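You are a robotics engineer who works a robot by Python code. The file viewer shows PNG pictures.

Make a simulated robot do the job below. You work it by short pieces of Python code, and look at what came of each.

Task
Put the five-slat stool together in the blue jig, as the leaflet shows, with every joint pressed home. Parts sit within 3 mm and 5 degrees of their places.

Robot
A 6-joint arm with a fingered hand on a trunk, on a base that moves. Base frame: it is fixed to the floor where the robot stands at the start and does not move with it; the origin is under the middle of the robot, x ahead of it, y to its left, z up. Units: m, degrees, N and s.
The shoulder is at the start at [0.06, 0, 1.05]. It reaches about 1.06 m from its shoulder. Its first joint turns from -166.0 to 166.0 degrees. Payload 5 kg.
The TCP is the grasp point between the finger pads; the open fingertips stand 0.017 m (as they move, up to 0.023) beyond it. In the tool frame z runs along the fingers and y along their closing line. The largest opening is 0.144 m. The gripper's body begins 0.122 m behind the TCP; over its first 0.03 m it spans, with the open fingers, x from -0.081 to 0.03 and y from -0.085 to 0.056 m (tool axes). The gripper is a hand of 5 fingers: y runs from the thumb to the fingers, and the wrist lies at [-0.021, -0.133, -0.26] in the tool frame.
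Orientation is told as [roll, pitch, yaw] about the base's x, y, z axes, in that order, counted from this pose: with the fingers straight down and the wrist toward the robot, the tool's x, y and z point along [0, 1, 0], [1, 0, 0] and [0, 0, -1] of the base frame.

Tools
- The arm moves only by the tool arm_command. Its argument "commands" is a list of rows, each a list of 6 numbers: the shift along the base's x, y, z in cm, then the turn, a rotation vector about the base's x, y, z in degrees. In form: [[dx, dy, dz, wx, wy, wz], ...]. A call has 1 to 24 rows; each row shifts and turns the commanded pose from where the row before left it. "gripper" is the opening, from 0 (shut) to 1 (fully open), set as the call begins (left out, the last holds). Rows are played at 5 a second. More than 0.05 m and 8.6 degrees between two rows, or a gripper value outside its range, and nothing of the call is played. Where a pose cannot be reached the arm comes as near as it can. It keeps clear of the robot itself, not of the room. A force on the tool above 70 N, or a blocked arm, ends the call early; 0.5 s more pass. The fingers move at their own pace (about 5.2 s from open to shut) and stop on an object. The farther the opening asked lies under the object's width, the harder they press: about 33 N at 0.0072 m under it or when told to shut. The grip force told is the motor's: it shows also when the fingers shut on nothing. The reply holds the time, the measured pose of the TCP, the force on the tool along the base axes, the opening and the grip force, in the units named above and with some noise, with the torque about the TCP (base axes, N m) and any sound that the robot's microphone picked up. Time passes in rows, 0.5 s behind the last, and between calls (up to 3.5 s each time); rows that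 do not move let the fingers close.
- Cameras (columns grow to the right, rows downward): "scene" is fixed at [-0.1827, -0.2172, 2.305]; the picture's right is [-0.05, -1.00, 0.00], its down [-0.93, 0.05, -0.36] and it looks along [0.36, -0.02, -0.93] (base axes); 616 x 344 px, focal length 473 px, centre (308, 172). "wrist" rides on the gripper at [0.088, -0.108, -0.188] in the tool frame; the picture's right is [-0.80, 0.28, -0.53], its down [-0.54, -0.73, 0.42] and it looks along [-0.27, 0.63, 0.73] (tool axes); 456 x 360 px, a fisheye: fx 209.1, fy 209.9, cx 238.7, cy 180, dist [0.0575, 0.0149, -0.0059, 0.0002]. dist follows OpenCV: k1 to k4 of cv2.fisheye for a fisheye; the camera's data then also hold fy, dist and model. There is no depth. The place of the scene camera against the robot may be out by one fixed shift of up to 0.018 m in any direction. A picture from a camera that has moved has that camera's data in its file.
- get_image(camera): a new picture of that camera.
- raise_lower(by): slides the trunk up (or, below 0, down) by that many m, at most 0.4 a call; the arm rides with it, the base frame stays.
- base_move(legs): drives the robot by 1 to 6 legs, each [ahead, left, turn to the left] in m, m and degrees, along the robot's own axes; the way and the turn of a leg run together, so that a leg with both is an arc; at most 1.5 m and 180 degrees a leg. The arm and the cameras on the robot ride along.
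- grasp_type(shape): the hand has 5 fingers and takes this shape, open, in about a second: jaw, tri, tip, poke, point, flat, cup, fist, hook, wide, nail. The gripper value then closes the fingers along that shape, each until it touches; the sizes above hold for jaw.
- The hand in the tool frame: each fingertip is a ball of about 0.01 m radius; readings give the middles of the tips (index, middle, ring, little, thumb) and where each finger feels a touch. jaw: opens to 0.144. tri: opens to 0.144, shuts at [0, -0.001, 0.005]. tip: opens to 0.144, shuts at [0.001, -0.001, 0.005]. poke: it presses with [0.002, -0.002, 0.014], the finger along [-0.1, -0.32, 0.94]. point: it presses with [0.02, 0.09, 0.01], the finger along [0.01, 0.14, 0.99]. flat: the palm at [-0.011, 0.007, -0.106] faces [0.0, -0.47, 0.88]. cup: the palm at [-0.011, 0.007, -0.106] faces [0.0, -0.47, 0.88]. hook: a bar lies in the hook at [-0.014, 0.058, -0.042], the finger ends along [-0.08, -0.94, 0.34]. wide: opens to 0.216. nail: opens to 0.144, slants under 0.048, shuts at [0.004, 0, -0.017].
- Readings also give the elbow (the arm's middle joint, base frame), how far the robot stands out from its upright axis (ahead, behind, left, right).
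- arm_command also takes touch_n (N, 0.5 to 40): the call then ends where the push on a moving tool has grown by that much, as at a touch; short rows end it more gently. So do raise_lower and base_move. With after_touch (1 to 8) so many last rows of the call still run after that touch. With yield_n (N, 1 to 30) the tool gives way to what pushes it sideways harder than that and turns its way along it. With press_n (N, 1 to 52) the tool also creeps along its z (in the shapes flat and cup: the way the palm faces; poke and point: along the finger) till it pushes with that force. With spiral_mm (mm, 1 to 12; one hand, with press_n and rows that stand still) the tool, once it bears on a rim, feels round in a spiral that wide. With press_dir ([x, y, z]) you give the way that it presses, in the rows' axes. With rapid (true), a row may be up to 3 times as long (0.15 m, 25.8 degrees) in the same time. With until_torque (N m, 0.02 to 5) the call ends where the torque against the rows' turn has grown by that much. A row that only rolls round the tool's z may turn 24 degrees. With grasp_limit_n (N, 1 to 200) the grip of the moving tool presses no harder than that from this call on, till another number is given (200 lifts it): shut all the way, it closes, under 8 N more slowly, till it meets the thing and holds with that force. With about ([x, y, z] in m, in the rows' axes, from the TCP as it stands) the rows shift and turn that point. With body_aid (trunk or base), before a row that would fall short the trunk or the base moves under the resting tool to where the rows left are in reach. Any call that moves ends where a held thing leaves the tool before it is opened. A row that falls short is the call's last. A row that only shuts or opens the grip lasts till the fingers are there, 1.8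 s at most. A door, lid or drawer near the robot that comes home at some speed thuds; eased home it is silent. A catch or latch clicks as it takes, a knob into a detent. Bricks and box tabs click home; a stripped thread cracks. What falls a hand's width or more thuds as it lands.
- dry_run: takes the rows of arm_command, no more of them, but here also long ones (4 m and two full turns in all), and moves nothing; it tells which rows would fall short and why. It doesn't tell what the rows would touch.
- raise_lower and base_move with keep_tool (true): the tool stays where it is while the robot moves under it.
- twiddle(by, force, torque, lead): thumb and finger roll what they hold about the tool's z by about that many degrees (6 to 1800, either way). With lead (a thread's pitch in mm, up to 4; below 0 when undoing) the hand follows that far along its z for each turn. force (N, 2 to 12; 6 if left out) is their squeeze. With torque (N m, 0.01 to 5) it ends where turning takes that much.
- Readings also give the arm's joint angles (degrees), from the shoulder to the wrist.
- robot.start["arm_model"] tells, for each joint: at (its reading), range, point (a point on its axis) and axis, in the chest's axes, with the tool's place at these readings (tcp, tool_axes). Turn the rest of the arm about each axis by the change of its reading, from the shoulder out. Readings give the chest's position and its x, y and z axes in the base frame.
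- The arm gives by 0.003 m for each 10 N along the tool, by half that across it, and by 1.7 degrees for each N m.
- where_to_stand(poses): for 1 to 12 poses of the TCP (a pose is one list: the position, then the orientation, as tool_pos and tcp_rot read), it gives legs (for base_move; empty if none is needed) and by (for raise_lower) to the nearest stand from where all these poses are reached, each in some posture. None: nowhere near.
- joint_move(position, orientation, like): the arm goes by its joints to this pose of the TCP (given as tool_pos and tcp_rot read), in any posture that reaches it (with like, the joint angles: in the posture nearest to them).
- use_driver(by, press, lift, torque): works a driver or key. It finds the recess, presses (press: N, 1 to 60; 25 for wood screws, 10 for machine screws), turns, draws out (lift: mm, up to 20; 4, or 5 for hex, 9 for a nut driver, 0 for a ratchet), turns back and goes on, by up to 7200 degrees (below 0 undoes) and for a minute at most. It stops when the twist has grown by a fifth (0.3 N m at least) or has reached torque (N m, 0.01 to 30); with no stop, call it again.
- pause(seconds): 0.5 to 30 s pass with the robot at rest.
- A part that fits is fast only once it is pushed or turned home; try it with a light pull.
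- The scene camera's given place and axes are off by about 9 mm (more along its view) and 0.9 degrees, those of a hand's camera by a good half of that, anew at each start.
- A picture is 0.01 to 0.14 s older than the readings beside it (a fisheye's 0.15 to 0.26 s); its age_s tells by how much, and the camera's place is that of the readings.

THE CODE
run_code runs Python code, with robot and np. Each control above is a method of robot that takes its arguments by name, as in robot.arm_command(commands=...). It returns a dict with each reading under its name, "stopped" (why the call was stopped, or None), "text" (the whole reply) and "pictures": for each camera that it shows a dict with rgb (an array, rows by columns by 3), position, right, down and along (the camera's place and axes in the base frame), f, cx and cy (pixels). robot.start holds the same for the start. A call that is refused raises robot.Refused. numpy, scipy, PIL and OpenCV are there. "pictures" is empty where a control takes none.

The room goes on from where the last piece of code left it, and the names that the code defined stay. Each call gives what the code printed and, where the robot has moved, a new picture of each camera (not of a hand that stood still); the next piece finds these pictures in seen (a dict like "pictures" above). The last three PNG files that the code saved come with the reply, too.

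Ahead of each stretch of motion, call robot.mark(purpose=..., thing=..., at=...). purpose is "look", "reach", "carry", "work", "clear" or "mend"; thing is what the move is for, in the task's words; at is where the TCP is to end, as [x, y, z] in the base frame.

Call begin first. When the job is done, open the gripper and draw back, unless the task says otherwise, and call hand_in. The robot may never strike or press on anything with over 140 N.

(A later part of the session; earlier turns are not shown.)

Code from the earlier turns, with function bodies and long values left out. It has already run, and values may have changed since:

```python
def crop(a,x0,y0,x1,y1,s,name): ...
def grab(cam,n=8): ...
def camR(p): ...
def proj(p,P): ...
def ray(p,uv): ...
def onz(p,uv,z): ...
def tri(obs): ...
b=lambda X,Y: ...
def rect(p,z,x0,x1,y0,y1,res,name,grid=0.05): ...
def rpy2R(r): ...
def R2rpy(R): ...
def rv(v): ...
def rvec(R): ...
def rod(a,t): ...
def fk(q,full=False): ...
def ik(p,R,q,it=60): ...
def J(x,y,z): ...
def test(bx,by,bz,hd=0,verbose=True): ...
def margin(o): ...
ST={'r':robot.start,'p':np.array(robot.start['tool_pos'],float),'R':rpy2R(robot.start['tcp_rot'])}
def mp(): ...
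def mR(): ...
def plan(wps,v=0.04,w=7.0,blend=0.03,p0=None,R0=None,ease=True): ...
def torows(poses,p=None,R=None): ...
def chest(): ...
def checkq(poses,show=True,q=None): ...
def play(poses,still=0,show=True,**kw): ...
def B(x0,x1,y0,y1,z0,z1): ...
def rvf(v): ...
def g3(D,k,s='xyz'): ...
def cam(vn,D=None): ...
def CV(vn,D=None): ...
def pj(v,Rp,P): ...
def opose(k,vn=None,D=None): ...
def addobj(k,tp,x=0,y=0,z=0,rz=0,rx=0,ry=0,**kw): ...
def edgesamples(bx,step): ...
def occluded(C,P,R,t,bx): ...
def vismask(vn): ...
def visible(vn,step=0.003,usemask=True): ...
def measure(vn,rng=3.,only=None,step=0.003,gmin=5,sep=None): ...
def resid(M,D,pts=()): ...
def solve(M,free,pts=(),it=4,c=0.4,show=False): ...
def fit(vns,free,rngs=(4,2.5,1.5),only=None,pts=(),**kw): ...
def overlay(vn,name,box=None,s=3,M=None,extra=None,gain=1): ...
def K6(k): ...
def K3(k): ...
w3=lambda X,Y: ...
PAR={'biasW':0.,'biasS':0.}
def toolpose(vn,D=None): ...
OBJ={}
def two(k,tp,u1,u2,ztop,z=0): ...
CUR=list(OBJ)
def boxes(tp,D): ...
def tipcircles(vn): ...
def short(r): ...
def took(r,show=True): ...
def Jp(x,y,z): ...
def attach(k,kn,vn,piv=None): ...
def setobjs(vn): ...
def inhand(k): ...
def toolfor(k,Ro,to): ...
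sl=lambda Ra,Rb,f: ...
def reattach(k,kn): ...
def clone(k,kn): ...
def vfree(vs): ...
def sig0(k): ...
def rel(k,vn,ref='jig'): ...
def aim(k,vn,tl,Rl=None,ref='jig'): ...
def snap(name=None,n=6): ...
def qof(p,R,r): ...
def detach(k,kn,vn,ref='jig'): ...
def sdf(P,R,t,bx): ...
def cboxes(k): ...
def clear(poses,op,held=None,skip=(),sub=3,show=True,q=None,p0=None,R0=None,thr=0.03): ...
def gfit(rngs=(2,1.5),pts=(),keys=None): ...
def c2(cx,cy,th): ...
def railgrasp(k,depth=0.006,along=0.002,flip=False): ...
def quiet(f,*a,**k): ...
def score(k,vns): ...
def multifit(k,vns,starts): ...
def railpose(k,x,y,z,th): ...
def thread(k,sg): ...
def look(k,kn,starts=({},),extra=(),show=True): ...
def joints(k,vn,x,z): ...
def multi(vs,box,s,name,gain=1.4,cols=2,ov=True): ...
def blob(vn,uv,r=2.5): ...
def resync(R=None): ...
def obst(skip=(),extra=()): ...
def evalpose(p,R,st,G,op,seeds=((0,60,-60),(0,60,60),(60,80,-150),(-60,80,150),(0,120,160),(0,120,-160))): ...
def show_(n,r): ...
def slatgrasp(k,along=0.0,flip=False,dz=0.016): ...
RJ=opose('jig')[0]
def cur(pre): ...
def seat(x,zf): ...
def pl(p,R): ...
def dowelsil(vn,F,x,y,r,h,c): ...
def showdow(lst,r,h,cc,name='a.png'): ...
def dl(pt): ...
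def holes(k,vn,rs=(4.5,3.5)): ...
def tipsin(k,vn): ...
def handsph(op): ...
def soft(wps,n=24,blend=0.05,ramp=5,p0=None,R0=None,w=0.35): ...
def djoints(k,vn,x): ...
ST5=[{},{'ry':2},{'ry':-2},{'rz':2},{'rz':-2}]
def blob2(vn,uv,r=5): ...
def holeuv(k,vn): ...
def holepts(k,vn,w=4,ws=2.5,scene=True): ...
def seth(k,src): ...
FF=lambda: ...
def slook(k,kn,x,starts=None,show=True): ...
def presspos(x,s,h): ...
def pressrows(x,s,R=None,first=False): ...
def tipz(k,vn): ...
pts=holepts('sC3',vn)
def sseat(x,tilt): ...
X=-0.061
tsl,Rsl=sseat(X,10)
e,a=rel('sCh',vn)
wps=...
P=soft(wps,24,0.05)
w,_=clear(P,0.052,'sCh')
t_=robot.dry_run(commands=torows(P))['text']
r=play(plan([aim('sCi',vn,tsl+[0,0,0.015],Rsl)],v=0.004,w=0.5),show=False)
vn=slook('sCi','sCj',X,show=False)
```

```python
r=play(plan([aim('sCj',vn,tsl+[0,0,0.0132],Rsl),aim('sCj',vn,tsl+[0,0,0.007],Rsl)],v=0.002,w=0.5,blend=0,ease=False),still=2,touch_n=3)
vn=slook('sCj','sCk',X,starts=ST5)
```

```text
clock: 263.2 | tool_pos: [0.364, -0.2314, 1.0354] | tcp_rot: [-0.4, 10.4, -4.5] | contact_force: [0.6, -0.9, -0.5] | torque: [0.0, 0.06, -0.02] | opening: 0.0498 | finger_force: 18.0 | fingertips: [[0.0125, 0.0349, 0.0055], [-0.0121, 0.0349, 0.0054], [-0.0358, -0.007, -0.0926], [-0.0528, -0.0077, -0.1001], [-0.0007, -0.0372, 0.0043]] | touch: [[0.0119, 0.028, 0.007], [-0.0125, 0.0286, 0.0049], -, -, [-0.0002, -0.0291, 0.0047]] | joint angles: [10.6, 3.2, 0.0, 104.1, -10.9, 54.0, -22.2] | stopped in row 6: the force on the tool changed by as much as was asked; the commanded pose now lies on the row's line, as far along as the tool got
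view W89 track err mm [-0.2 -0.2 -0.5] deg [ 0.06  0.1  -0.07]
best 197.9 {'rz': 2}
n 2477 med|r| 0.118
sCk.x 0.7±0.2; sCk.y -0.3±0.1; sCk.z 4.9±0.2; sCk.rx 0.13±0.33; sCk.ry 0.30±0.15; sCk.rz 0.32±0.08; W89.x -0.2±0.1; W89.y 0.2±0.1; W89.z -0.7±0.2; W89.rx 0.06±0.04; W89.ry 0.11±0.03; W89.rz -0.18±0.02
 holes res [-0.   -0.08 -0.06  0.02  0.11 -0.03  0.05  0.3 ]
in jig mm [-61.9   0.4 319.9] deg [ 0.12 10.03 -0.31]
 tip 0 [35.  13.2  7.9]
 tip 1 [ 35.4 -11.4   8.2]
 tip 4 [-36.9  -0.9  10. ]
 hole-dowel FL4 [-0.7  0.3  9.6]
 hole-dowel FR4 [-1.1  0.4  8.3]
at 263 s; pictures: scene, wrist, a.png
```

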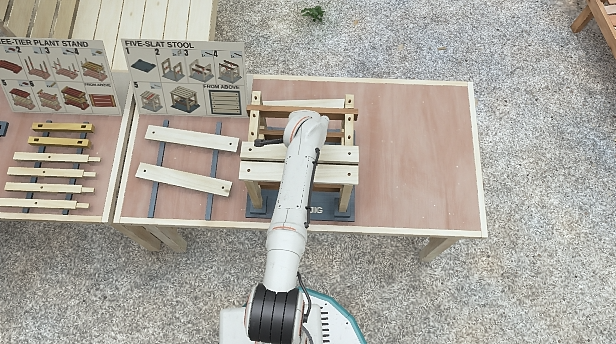

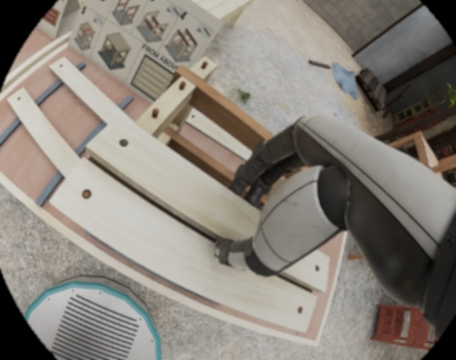

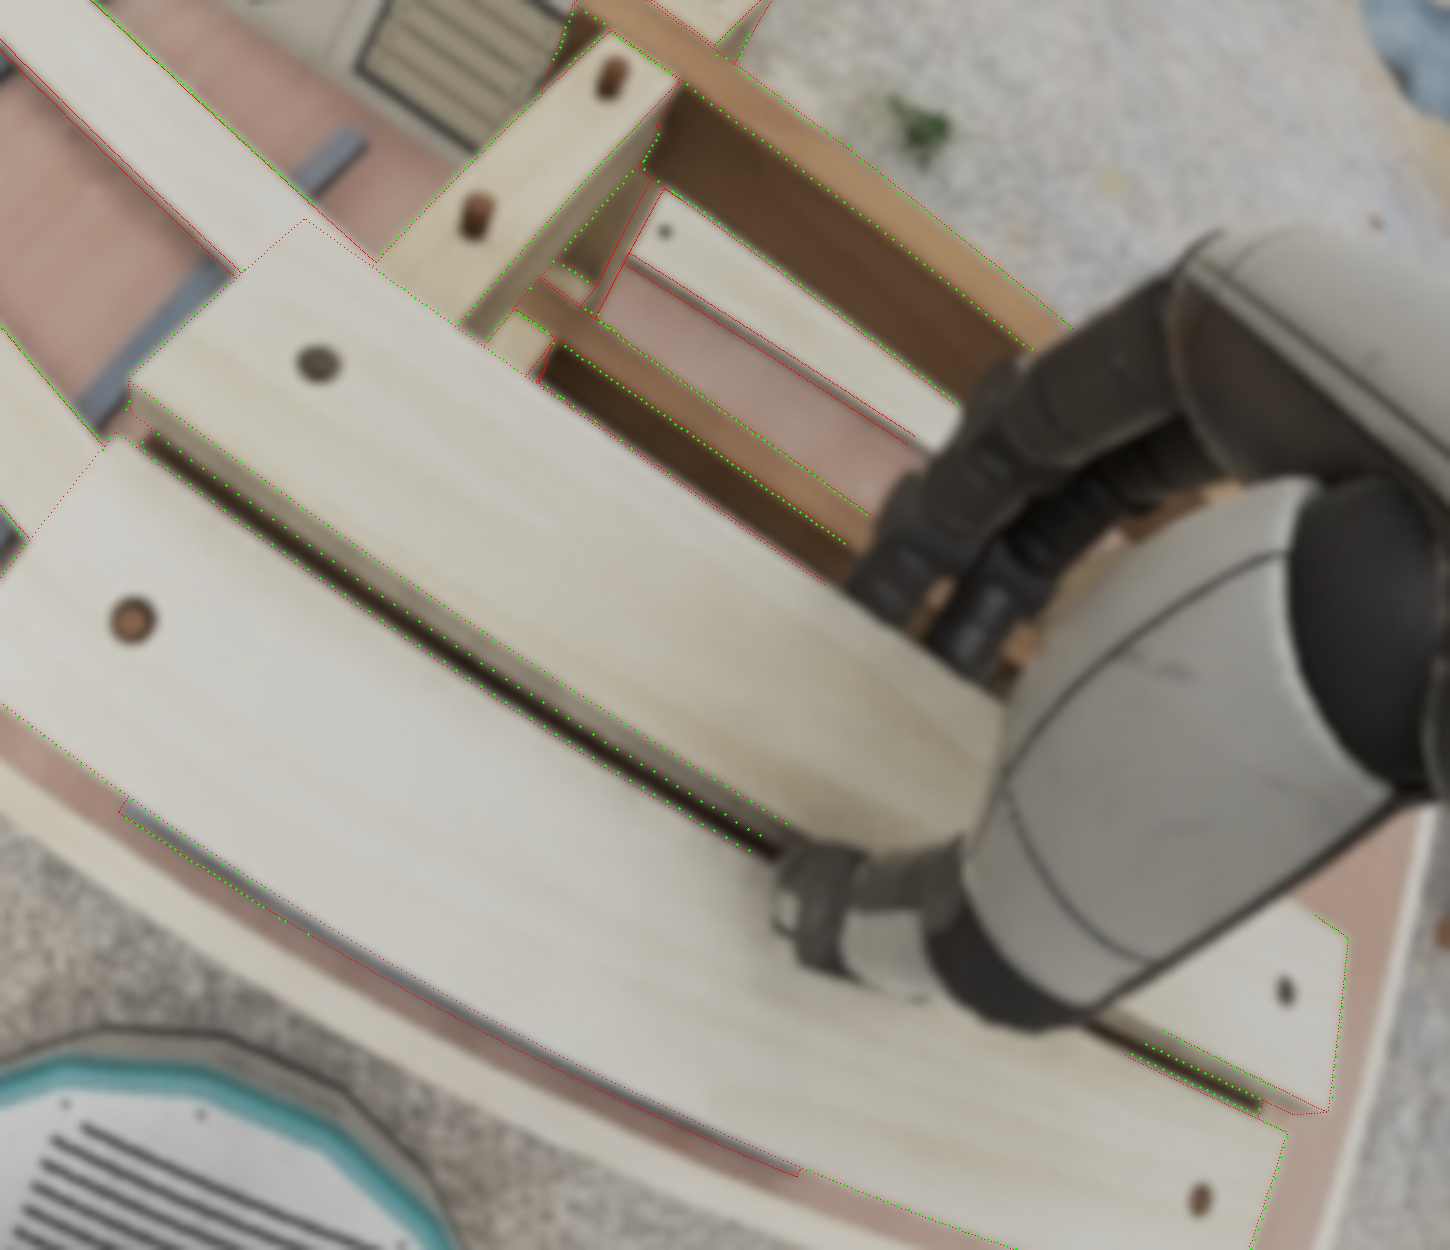

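```python
def placed(k,kn,x,show=True):
    t,Rr=seat(x,PAR['f.H']);addobj(kn,OBJ[k]['type'],t[0],t[1],0.3116,rz=rvec(Rr)[2],par='jig');CUR[CUR.index(k)]=kn
    vn=snap();quiet(fit,[vn,'S'+vn],K6(vn),(2.5,1.5),only=[o for o in CUR if o!=kn]);pts=holepts(kn,vn)
    M=fit([vn,'S'+vn],K6(kn)+K6(vn),(2.5,1.5),pts=pts);djoints(kn,vn,x)
    if show: overlay(vn,'a.png',(60,70,350,320),5,M,gain=1.0)
    return vn
resync(mR());p0=ST['p'].copy();R0=ST['R'].copy()
robot.mark(purpose='clear',thing='second slat',at=[float(x) for x in p0+[0,0,0.012]])
r=play([(p0,R0)]*3+[(p0+[0,0,z],R0) for z in(0.004,0.012)],gripper=0.45)
vn=placed('sCk','S2',X)
```

```text
cmd [ 0.3643 -0.2315  1.0344] meas [ 0.364  -0.2314  1.0354]
clock: 265.6 | tool_pos: [0.365, -0.2318, 1.0464] | tcp_rot: [-0.4, 10.3, -4.5] | contact_force: [0.3, -0.6, 0.1] | torque: [-0.02, 0.0, -0.01] | opening: 0.0638 | finger_force: 0.1 | fingertips: [[0.013, 0.0415, 0.0063], [-0.0123, 0.0418, 0.0069], [-0.0345, -0.0103, -0.078], [-0.0521, -0.0121, -0.0889], [-0.0005, -0.0424, 0.0039]] | joint angles: [10.7, 2.8, 0.0, 102.8, -11.5, 55.8, -22.8]
view W90 track err mm [0.6 0.1 0.5] deg [ 0.03 -0.01 -0.03]
n 2360 med|r| 0.12
S2.x -61.6±0.2; S2.y 0.7±0.3; S2.z 311.7±0.4; S2.rx 0.14±0.23; S2.ry 0.12±0.62; S2.rz -0.23±0.10; W90.x -0.4±0.1; W90.y -0.1±0.1; W90.z 0.2±0.2; W90.rx 0.09±0.04; W90.ry 0.02±0.03; W90.rz -0.16±0.03
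 hole-dowel FL4 [-0.7  0.6  1.5]
 hole-dowel FR4 [-0.6  0.7 -0. ]
at 266 s; pictures: scene, wrist, a.png
```

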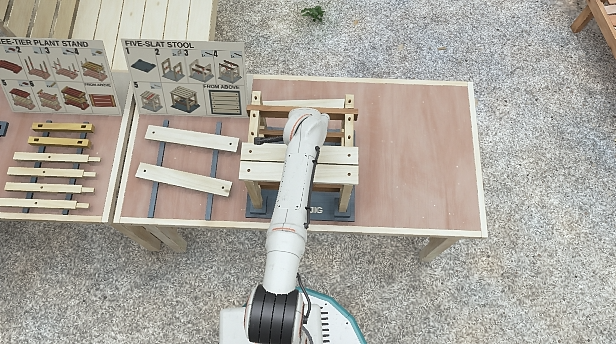

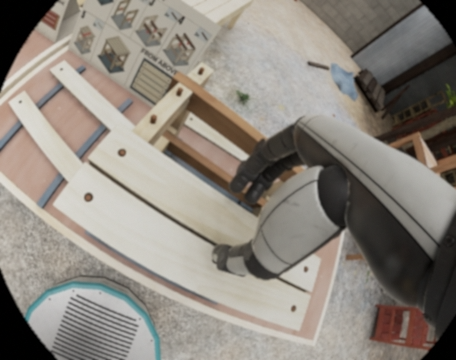

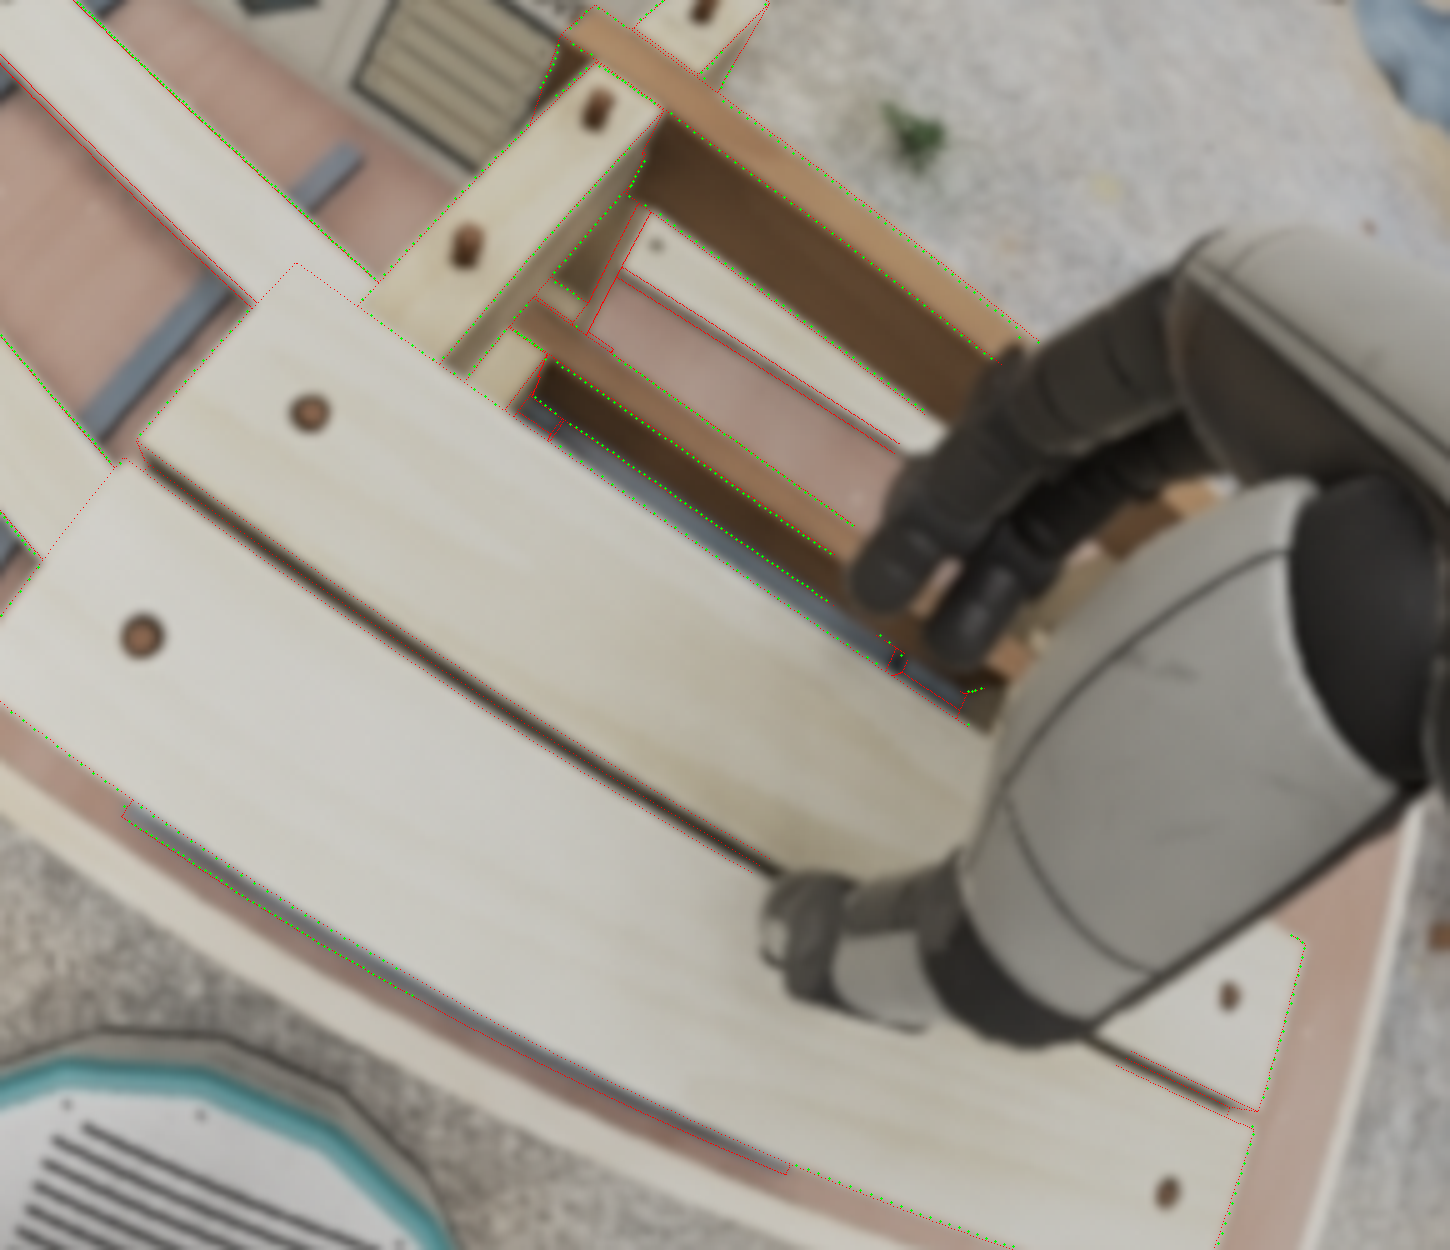

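```python
PAR['FL4.z']=0.0121;PAR['FR4.z']=0.0121
vs=['W64','W65','W73','W76','W78','W90']
quiet(fit,vs+['S'+v for v in vs],[k for k in K6('FL4')+K6('FR4') if k[-2:]!='.z']+K6('S1')+K6('S2')+sum([K6(v) for v in vs],[]),(1.5,1.2),pts=holepts('S1',vn)+holepts('S2',vn))
print({k:float(round(PAR[k]*(1 if 'r' in k[-2:] else 1e3),2)) for k in K6('FL4')+K6('FR4')+K6('S1')+K6('S2')})
djoints('S1',vn,-0.122);djoints('S2',vn,-0.061)
def goslat(k,name,op,pitch=0.0,go=True):
    p0=ST['p'].copy();R0=ST['R'].copy();e0=RJ.T@(p0-Jp(0,0,0))
    pg,Rg=slatgrasp(k,0.001,dz=0.0153);Rg=rv([0,0,0.8])@rpy2R([0,pitch,PAR[k+'.rz']]);e=RJ.T@(pg-Jp(0,0,0))
    wps=[(Jp(e0[0],e0[1]+0.015,0.372),R0),(Jp(0.3*e0[0]+0.7*min(e[0],0.07),0.30,0.37),sl(R0,Rg,0.6)),(pg+[-max(0,e[0]-0.09),-0.008,0.17],Rg),(pg+[0,0,0.02],Rg)]
    P1=plan(wps,v=0.042,w=7,blend=0.04);w,_=clear(P1,op*0.144)
    t_=robot.dry_run(commands=torows(P1))['text'];print(t_[:60]);assert t_.startswith('every') and w>0.006
    if not go: return
    robot.mark(purpose='reach',thing=name,at=[float(x) for x in pg])
    r=play(P1,gripper=op)
    vn=snap();clone(k,k+'2');setobjs(vn)
    quiet(fit,[vn,'S'+vn],K6(vn),(4,2.5,1.5));pts=holepts(k+'2',vn)
    M=fit([vn,'S'+vn],K3(k+'2')+[k+'2.z']+K6(vn),(2.5,1.5),pts=pts);tipsin(k+'2',vn)
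    overlay(vn,'a.png',(30,50,380,340),4,M,gain=1.1);return vn
vn=goslat('sB','third slat',0.46)
```

```text
{'FL4.x': 0.37, 'FL4.y': 145.72, 'FL4.z': 12.1, 'FL4.rx': 0.22, 'FL4.ry': 0.0, 'FL4.rz': -0.02, 'FR4.x': -0.42, 'FR4.y': -144.53, 'FR4.z': 12.1, 'FR4.rx': 0.04, 'FR4.ry': -0.03, 'FR4.rz': -0.13, 'S1.x': -121.73, 'S1.y': -0.12, 'S1.z': 311.9, 'S1.rx': 0.23, 'S1.ry': -0.56, 'S1.rz': -0.27, 'S2.x': -61.93, 'S2.y': 0.58, 'S2.z': 311.75, 'S2.rx': 0.08, 'S2.ry': -0.02, 'S2.rz': -0.21}
 hole-dowel FL4 [0.6 0.1 1.1]
 hole-dowel FR4 [ 0.2 -0.5 -0. ]
 hole-dowel FL4 [-0.8  0.8  0.6]
 hole-dowel FR4 [-0.9  0.4  0.2]
0 [-0.058  0.011  0.359] [ 10.   2. 102. -13.  58. -22.] dq1  tips-S2 10 tips-S1 17
1 [-0.058  0.041  0.371] [  6.   1. 101. -16.  59. -16.] dq5  tips-S2 19 tips-S1 30
2 [-0.057  0.082  0.372] [  0.   1. 102. -19.  58.  -8.] dq8  tips-S2 27
3 [-0.056  0.123  0.371] [ -5.   1. 102. -23.  57.   0.] dq8  tips-FL4 28 tips-S2 29
4 [-0.055  0.164  0.371] [-10.   2. 101. -28.  57.   8.] dq8  tips-FL4 27 tips-S2 29
5 [-0.054  0.205  0.371] [-15.   4.  99. -32.  58.  16.] dq7  tips-S2 30
6 [-0.053  0.246  0.37 ] [-20.   6.  97. -36.  59.  23.] dq6  tips-S2 42
7 [-0.052  0.286  0.367] [-25.   9.  94. -40.  61.  29.] dq6  tips-S2 73
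8 [-0.051  0.315  0.346] [-28.  12.  94. -43.  59.  36.] dq6  fingers-S2 92
9 [-0.05   0.337  0.312] [-30.  15.  95. -46.  56.  44.] dq7  fingers-S2 92
10 [-0.049  0.36   0.277] [-33.  18.  96. -49.  53.  52.] dq7  fingers-S2 96
11 [-0.048  0.382  0.243] [-35.  22.  95. -53.  51.  60.] dq7  fingers-S2 113
12 [-0.048  0.402  0.208] [-37.  26.  95. -57.  50.  67.] dq7  palm-S2 131
13 [-0.047  0.412  0.169] [-38.  30.  95. -60.  47.  73.] dq6  tips-sB 129
14 [-0.048  0.415  0.128] [-38.  34.  95. -63.  44.  80.] dq6  tips-sB 88
15 [-0.048  0.417  0.088] [-38.  38.  95. -66.  41.  86.] dq6  tips-sB 49
16 [-0.048  0.418  0.061] [-38.  41.  95. -69.  40.  90.] dq4  tips-sB 23
17 [-0.048  0.419  0.047] [-38.  43.  95. -70.  39.  92.] dq2  tips-sB 12 tips-table 30
every row is in reach
fingertips at the last pose, as now be
clock: 270.2 | tool_pos: [0.4137, 0.1835, 0.7482] | tcp_rot: [0.0, 0.1, -14.8] | contact_force: [-0.6, 0.7, 0.4] | torque: [0.04, 0.01, 0.01] | opening: 0.0652 | finger_force: 0.0 | fingertips: [[0.013, 0.0425, 0.0056], [-0.0111, 0.0432, 0.006], [-0.0345, -0.0103, -0.078], [-0.0521, -0.0121, -0.0889], [0.0, -0.0432, 0.004]] | joint angles: [-38.0, 42.6, 0.0, 94.4, -69.9, 38.9, 91.6]
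view W91 track err mm [ 0.7 -0.8  0.6] deg [ 0.01  0.12 -0.04]
n 2574 med|r| 0.135
sB2.x 412.3±0.2; sB2.y 183.2±0.2; sB2.rz -15.69±0.05; sB2.z 11.9±0.2; W91.x -0.5±0.2; W91.y 0.7±0.2; W91.z -1.1±0.2; W91.rx 0.02±0.07; W91.ry 0.05±0.06; W91.rz 0.00±0.04
 tip 0 [42.4 14.6 28.8]
 tip 1 [43.5 -9.4 28.4]
 tip 4 [-43.1   0.4  30.7]
at 270 s; pictures: scene, wrist, a.png
```

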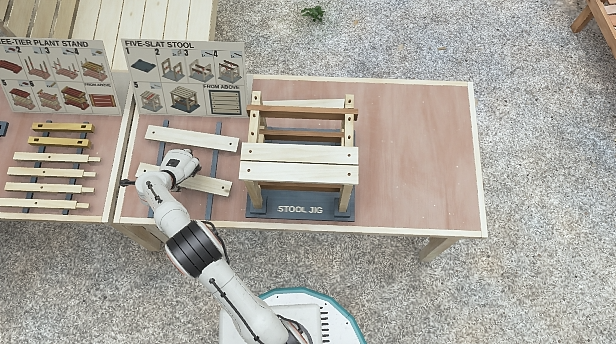

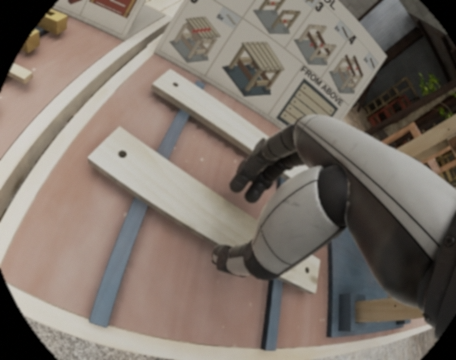

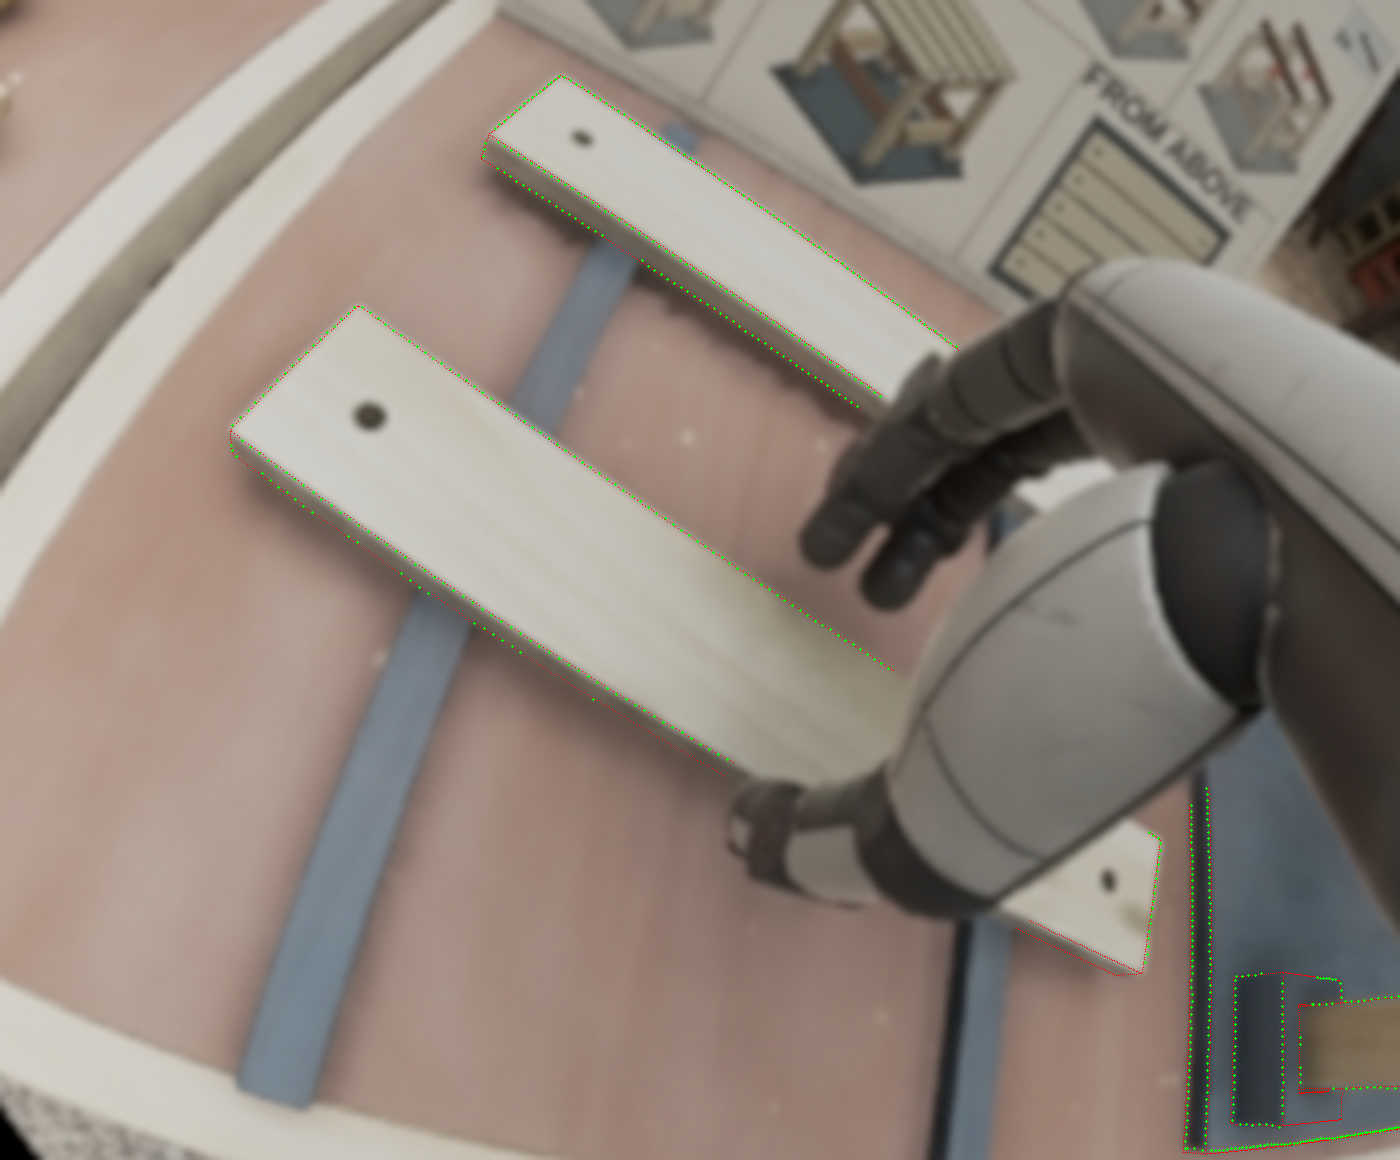

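```python
def takeslat(k,vn,zt=11.0):
    tz_=tipz(k+'2',vn);R,t=opose(k+'2');dx=-(tz_[:2,0].mean()+tz_[2,0])/2
    r=play(plan([(ST['p']+R@np.array([dx,0,zt-tz_[2,2]])*1e-3,None)],v=0.006),show=False)
    vn=snap();pts=holepts(k+'2',vn);quiet(fit,[vn,'S'+vn],K6(vn),(2.5,1.5),pts=pts);tipsin(k+'2',vn)
    z=tipz(k+'2',vn)[2,2];assert 8<z<13.5
    dz=(zt-z)*1e-3*0.6 if abs(zt-z)>0.9 else 0
    r=play([(ST['p']+[0,0,dz],ST['R'])],still=5 if dz else 2,gripper=0.0,grasp_limit_n=18)
    vn=snap();clone(k+'2',k+'3');setobjs(vn);multifit(k+'3',[vn,'S'+vn],[{},{'rz':2},{'rz':-2},{'x':.003},{'x':-.003}])
    pts=holepts(k+'3',vn);M=fit([vn,'S'+vn],K6(k+'3')+K6(vn),(2.5,1.5),pts=pts);tipsin(k+'3',vn);return vn
vn=takeslat('sB',vn)
```

```text
view W92 track err mm [-0.6 -0.9 -0.3] deg [-0.09  0.12  0.06]
 tip 0 [43.2 14.8 10.1]
 tip 1 [44.2 -9.3  9.7]
 tip 4 [-42.3   0.5  11.9]
clock: 274.0 | tool_pos: [0.4123, 0.1836, 0.7274] | tcp_rot: [0.0, 0.0, -14.8] | contact_force: [-0.2, 0.0, -0.7] | mean force: [0.27, -0.02, 0.04] | torque: [0.01, 0.0, 0.01] | opening: 0.049 | finger_force: 17.9 | fingertips: [[0.012, 0.0346, 0.0052], [-0.0123, 0.0333, 0.006], [-0.0354, -0.0057, -0.0929], [-0.0522, -0.0071, -0.0998], [0.0003, -0.0372, 0.0038]] | touch: [[0.0131, 0.0275, 0.0057], [-0.0118, 0.0273, 0.005], -, -, [0.0003, -0.028, 0.0039]] | joint angles: [-38.0, 44.8, 0.0, 94.1, -72.1, 38.0, 94.9]
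view W93 track err mm [-0.4 -1.   0.5] deg [-0.03  0.08 -0.03]
best 191.7 {'x': -0.003}
n 2578 med|r| 0.138
sB3.x 411.7±0.3; sB3.y 183.1±0.3; sB3.z 12.2±0.3; sB3.rx 0.10±0.16; sB3.ry 0.12±0.31; sB3.rz -15.62±0.09; W93.x 0.8±0.2; W93.y 0.1±0.2; W93.z -0.0±0.2; W93.rx 0.06±0.07; W93.ry 0.05±0.06; W93.rz -0.03±0.04
 tip 0 [35.5 13.1  9.9]
 tip 1 [ 34.5 -11.3   9.1]
 tip 4 [-36.1   0.4  11.3]
at 274 s; pictures: scene, wrist
```

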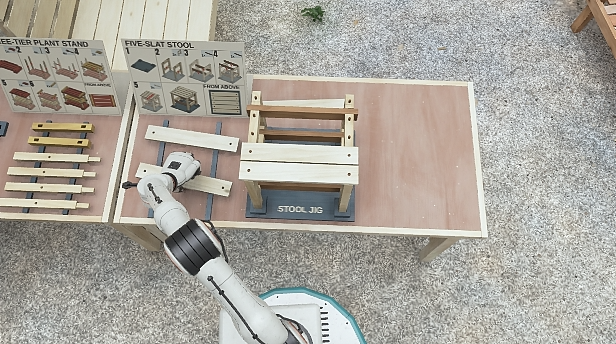

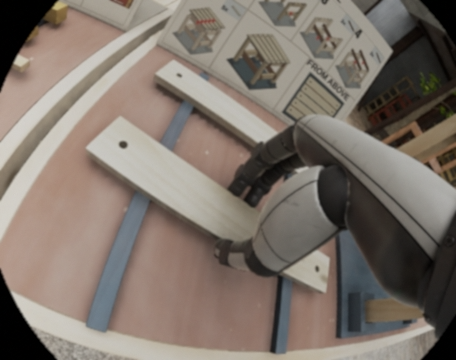

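```python
def carryslat(k,vn,X,name,tilt=10):
    global tsl,Rsl
    attach(k+'3',k+'h',vn,piv=[0,0.001,0.010]);tsl,Rsl=sseat(X,tilt);h=k+'h'
    e,a=rel(h,vn)
    wps=[aim(h,vn,e+[0,0,0.04],rv(a)),aim(h,vn,[min((e[0]+X)/2,0.06),0.40,0.365],sl(rv(a),Rsl,0.6)),aim(h,vn,tsl+[0,0.02,0.05],Rsl),aim(h,vn,tsl+[0,0,0.023],Rsl)]
    P=soft(wps,24,0.05);w,_=clear(P,0.052,h)
    t_=robot.dry_run(commands=torows(P))['text'];print(t_[:60])
    assert w>0.004 and t_.startswith('every')
    robot.mark(purpose='carry',thing=name,at=[float(x) for x in aim(h,vn,tsl+[0,0,0.007],Rsl)[0]])
    r=play(P)
    if not r['stopped']: return slook(h,k+'i',X,starts=ST5)
X=0.0
vn=carryslat('sB',vn,X,'third slat')
```

```text
0 [-0.048  0.419  0.032] [-38.  44.  94. -72.  38.  94.] dq0  tips-table 12 held-table 13
1 [-0.048  0.419  0.046] [-38.  43.  95. -70.  39.  92.] dq2  tips-table 20 held-table 21
2 [-0.047  0.418  0.067] [-38.  40.  95. -68.  40.  88.] dq3  tips-table 36
3 [-0.045  0.417  0.096] [-37.  37.  95. -64.  41.  82.] dq5  tips-table 60
4 [-0.042  0.415  0.133] [-37.  34.  94. -59.  44.  74.] dq8  held-RLN2 75
5 [-0.039  0.413  0.173] [-36.  31.  92. -54.  47.  66.] dq8  held-RLN2 73
6 [-0.036  0.411  0.212] [-35.  28.  90. -51.  50.  58.] dq8  held-RLN2 78
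7 [-0.033  0.409  0.252] [-35.  27.  87. -47.  55.  50.] dq7  held-RUN 71
8 [-0.029  0.406  0.291] [-34.  25.  83. -45.  60.  43.] dq7  held-S2 67
9 [-0.026  0.404  0.33 ] [-33.  24.  78. -44.  65.  36.] dq6  held-S2 60
10 [-0.023  0.396  0.364] [-32.  24.  74. -43.  70.  30.] dq6  held-S2 57
11 [-0.02   0.37   0.378] [-29.  22.  75. -41.  70.  26.] dq4  held-S2 47
12 [-0.018  0.332  0.379] [-26.  18.  79. -38.  68.  22.] dq4  held-S2 39
13 [-0.015  0.292  0.378] [-22.  16.  83. -35.  65.  18.] dq3  held-FL4 38
14 [-0.012  0.253  0.378] [-18.  14.  86. -32.  64.  14.] dq4  held-FL4 37
15 [-0.01   0.213  0.378] [-14.  12.  88. -29.  62.   9.] dq5  held-FL4 37
16 [-0.007  0.174  0.377] [ -9.  11.  89. -26.  61.   3.] dq5  held-FL4 37
17 [-0.005  0.134  0.377] [ -5.  10.  90. -23.  61.  -3.] dq6  held-FL4 38
18 [-0.002  0.095  0.376] [ -0.  10.  90. -19.  61.  -9.] dq6  held-FL4 39
19 [0.    0.058 0.375] [  4.  10.  90. -17.  61. -15.] dq5  held-FL4 39
20 [0.002 0.031 0.37 ] [  7.  11.  90. -15.  61. -19.] dq4  held-FR4 32
21 [0.002 0.014 0.361] [  9.  11.  91. -13.  59. -21.] dq2  held-FR4 24 tips-S2 26 held-S2 27 held-FL4 29
22 [0.003 0.005 0.352] [ 10.  12.  91. -12.  58. -23.] dq1  tips-S2 18 held-S2 19 held-FR4 21 held-FL4 21
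23 [0.003 0.001 0.349] [ 10.  12.  92. -12.  58. -23.] dq0  tips-S2 15 held-S2 15 held-FR4 18 held-FL4 18
every row is in reach
fingertips at the last pose, as now be
clock: 280.0 | tool_pos: [0.4257, -0.236, 1.0498] | tcp_rot: [0.1, 9.9, -4.5] | contact_force: [0.4, -0.2, -1.5] | torque: [0.01, -0.02, 0.0] | opening: 0.0489 | finger_force: 18.2 | fingertips: [[0.012, 0.0346, 0.0052], [-0.0123, 0.0333, 0.006], [-0.0357, -0.006, -0.0933], [-0.0532, -0.0068, -0.1008], [0.0003, -0.0372, 0.0038]] | touch: [[0.0129, 0.027, 0.0062], [-0.0117, 0.0269, 0.0058], -, -, [0.0001, -0.029, 0.0033]] | joint angles: [10.2, 12.0, 0.0, 91.4, -12.0, 57.9, -22.6]
view W94 track err mm [0.2 0.6 1. ] deg [0.05 0.07 0.02]
best 202.8 {'rz': -2}
n 1749 med|r| 0.105
sBi.x 0.8±0.2; sBi.y -0.9±0.1; sBi.z 5.5±0.2; sBi.rx -0.51±0.31; sBi.ry -0.32±0.15; sBi.rz -0.00±0.08; W94.x -0.5±0.1; W94.y -0.8±0.1; W94.z -0.8±0.1; W94.rx 0.07±0.05; W94.ry -0.02±0.04; W94.rz -0.06±0.03
 holes res [-0.02 -0.08  0.03  0.06  0.03 -0.09  0.16  0.27]
in jig mm [ -1.    1.  333.6] deg [-0.16  9.41 -0.14]
 tip 0 [35.3 12.6 10. ]
 tip 1 [ 34.3 -11.7   9.2]
 tip 4 [-36.3  -0.   12.1]
 hole-dowel FL4 [-1.1  1.4 21.8]
 hole-dowel FR4 [-0.8  1.  22.7]
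at 280 s; pictures: scene, wrist, a.png
```

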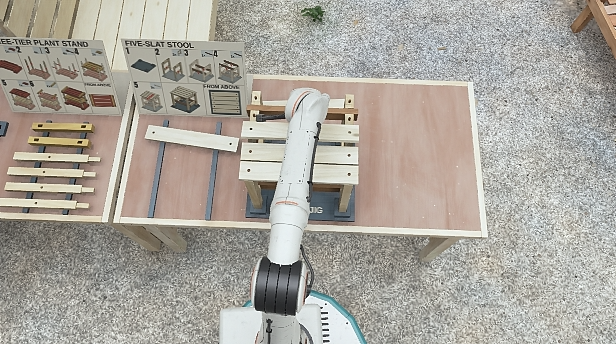

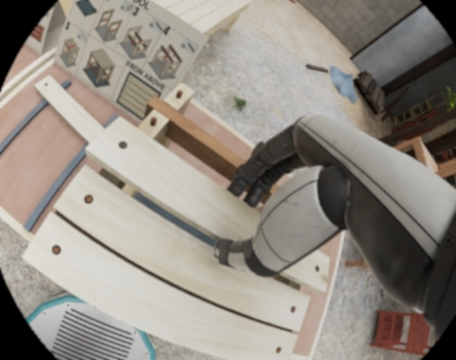

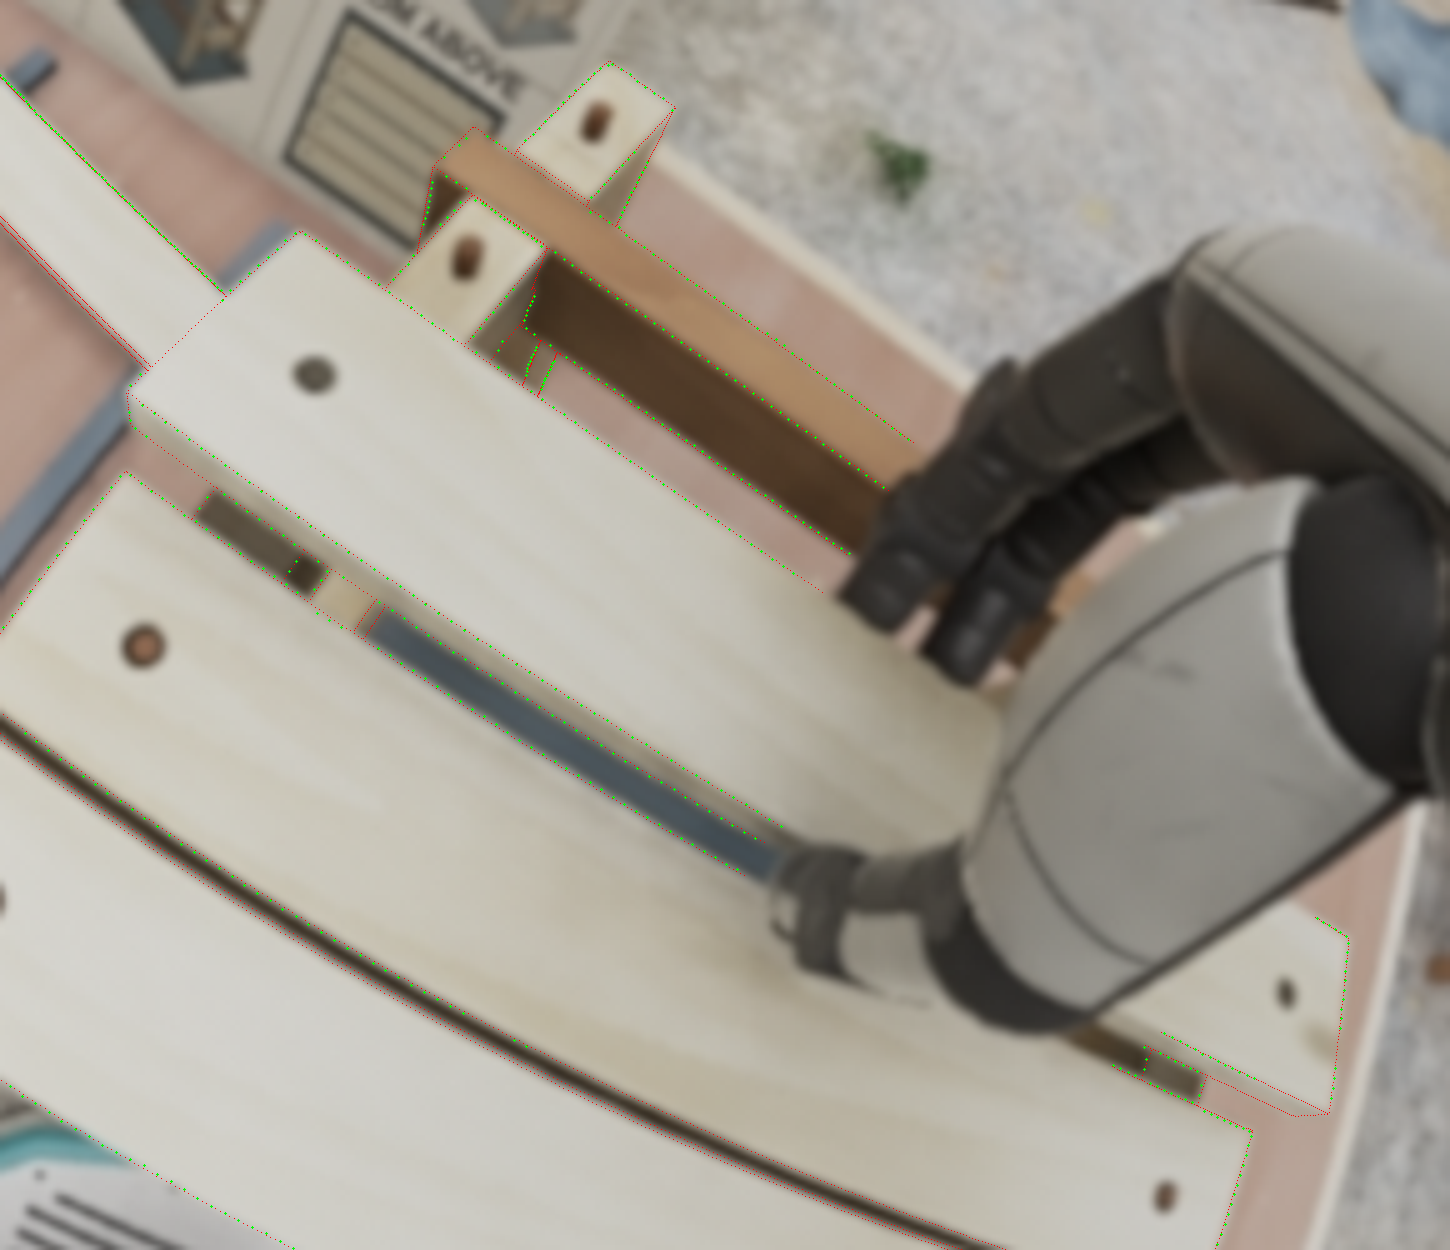

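```python
def dj(k,vn,x):
    R,t=opose(k,vn);o=[]
    for s,pre in((1,'FL'),(-1,'FR')):
        Rf_,tf=opose(cur(pre),vn);o.append((Rf_.T@(t+R@[0,s*PAR['sy'],0]-tf)-[x,0,PAR['f.H']])*1e3)
    return np.array(o)
def lowerslat(k,vn,X,zend=0.006):
    r=play(plan([aim(k+'i',vn,tsl+[0,0,0.015],Rsl)],v=0.004,w=0.5),show=False)
    vn=slook(k+'i',k+'j',X,show=False);assert np.abs(dj(k+'j',vn,X)[:,:2]).max()<2.0
    r=play(plan([aim(k+'j',vn,tsl+[0,0,0.0132],Rsl),aim(k+'j',vn,tsl+[0,0,zend],Rsl)],v=0.002,w=0.5,blend=0,ease=False),still=1,touch_n=3.5)
    return slook(k+'j',k+'k',X,starts=ST5)
vn=lowerslat('sB',vn,X)
```

```text
view W95 track err mm [ 0.4 -0.4  0.7] deg [-0.16  0.09  0.15]
n 1702 med|r| 0.104
sBj.x 0.9±0.2; sBj.y -0.8±0.1; sBj.z 5.6±0.2; sBj.rx -0.01±0.31; sBj.ry -0.03±0.14; sBj.rz 0.02±0.08; W95.x -1.0±0.1; W95.y 0.2±0.1; W95.z -0.3±0.1; W95.rx 0.08±0.05; W95.ry -0.02±0.04; W95.rz -0.11±0.02
 holes res [ 0.   -0.06  0.06  0.05  0.03 -0.08  0.    0.18]
in jig mm [ -0.7  -0.1 326.5] deg [-0.22  9.99 -0.14]
 tip 0 [35.3 12.6 10.1]
 tip 1 [ 34.3 -11.7   9.2]
 tip 4 [-36.3  -0.   12.1]
 hole-dowel FL4 [-0.8  0.1 14.6]
 hole-dowel FR4 [-0.5 -0.2 15.7]
clock: 282.7 | tool_pos: [0.4259, -0.2371, 1.0335] | tcp_rot: [0.5, 10.7, -4.3] | contact_force: [0.2, 1.2, 2.1] | torque: [0.07, 0.08, -0.04] | opening: 0.049 | finger_force: 18.1 | fingertips: [[0.012, 0.0346, 0.0052], [-0.0123, 0.0333, 0.006], [-0.0357, -0.006, -0.0933], [-0.0532, -0.0068, -0.1008], [0.0003, -0.0372, 0.0038]] | touch: [[0.0128, 0.0265, 0.0061], [-0.0119, 0.027, 0.0058], -, -, [0.001, -0.0307, 0.0055]] | joint angles: [10.5, 13.2, 0.0, 92.0, -10.9, 56.7, -22.9]
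view W96 track err mm [-0.3  0.1  1.3] deg [0.06 0.2  0.22]
best 206.6 {'rz': -2}
n 1720 med|r| 0.107
sBk.x 0.7±0.2; sBk.y -0.9±0.1; sBk.z 5.4±0.2; sBk.rx 0.27±0.30; sBk.ry -0.10±0.14; sBk.rz 0.04±0.08; W96.x -0.4±0.1; W96.y 0.5±0.1; W96.z -0.2±0.1; W96.rx 0.11±0.05; W96.ry -0.08±0.04; W96.rz -0.13±0.02
 holes res [ 0.02 -0.01  0.02  0.14  0.03 -0.04  0.02 -0.06]
in jig mm [ -0.8   0.5 318.3] deg [ 0.15 10.34 -0.14]
 tip 0 [35.4 12.8 10.1]
 tip 1 [ 34.4 -11.5   9.2]
 tip 4 [-36.2   0.1  11.8]
 hole-dowel FL4 [-0.8  0.8  7.3]
 hole-dowel FR4 [-0.6  0.4  6.6]
at 283 s; pictures: scene, wrist, a.png
```

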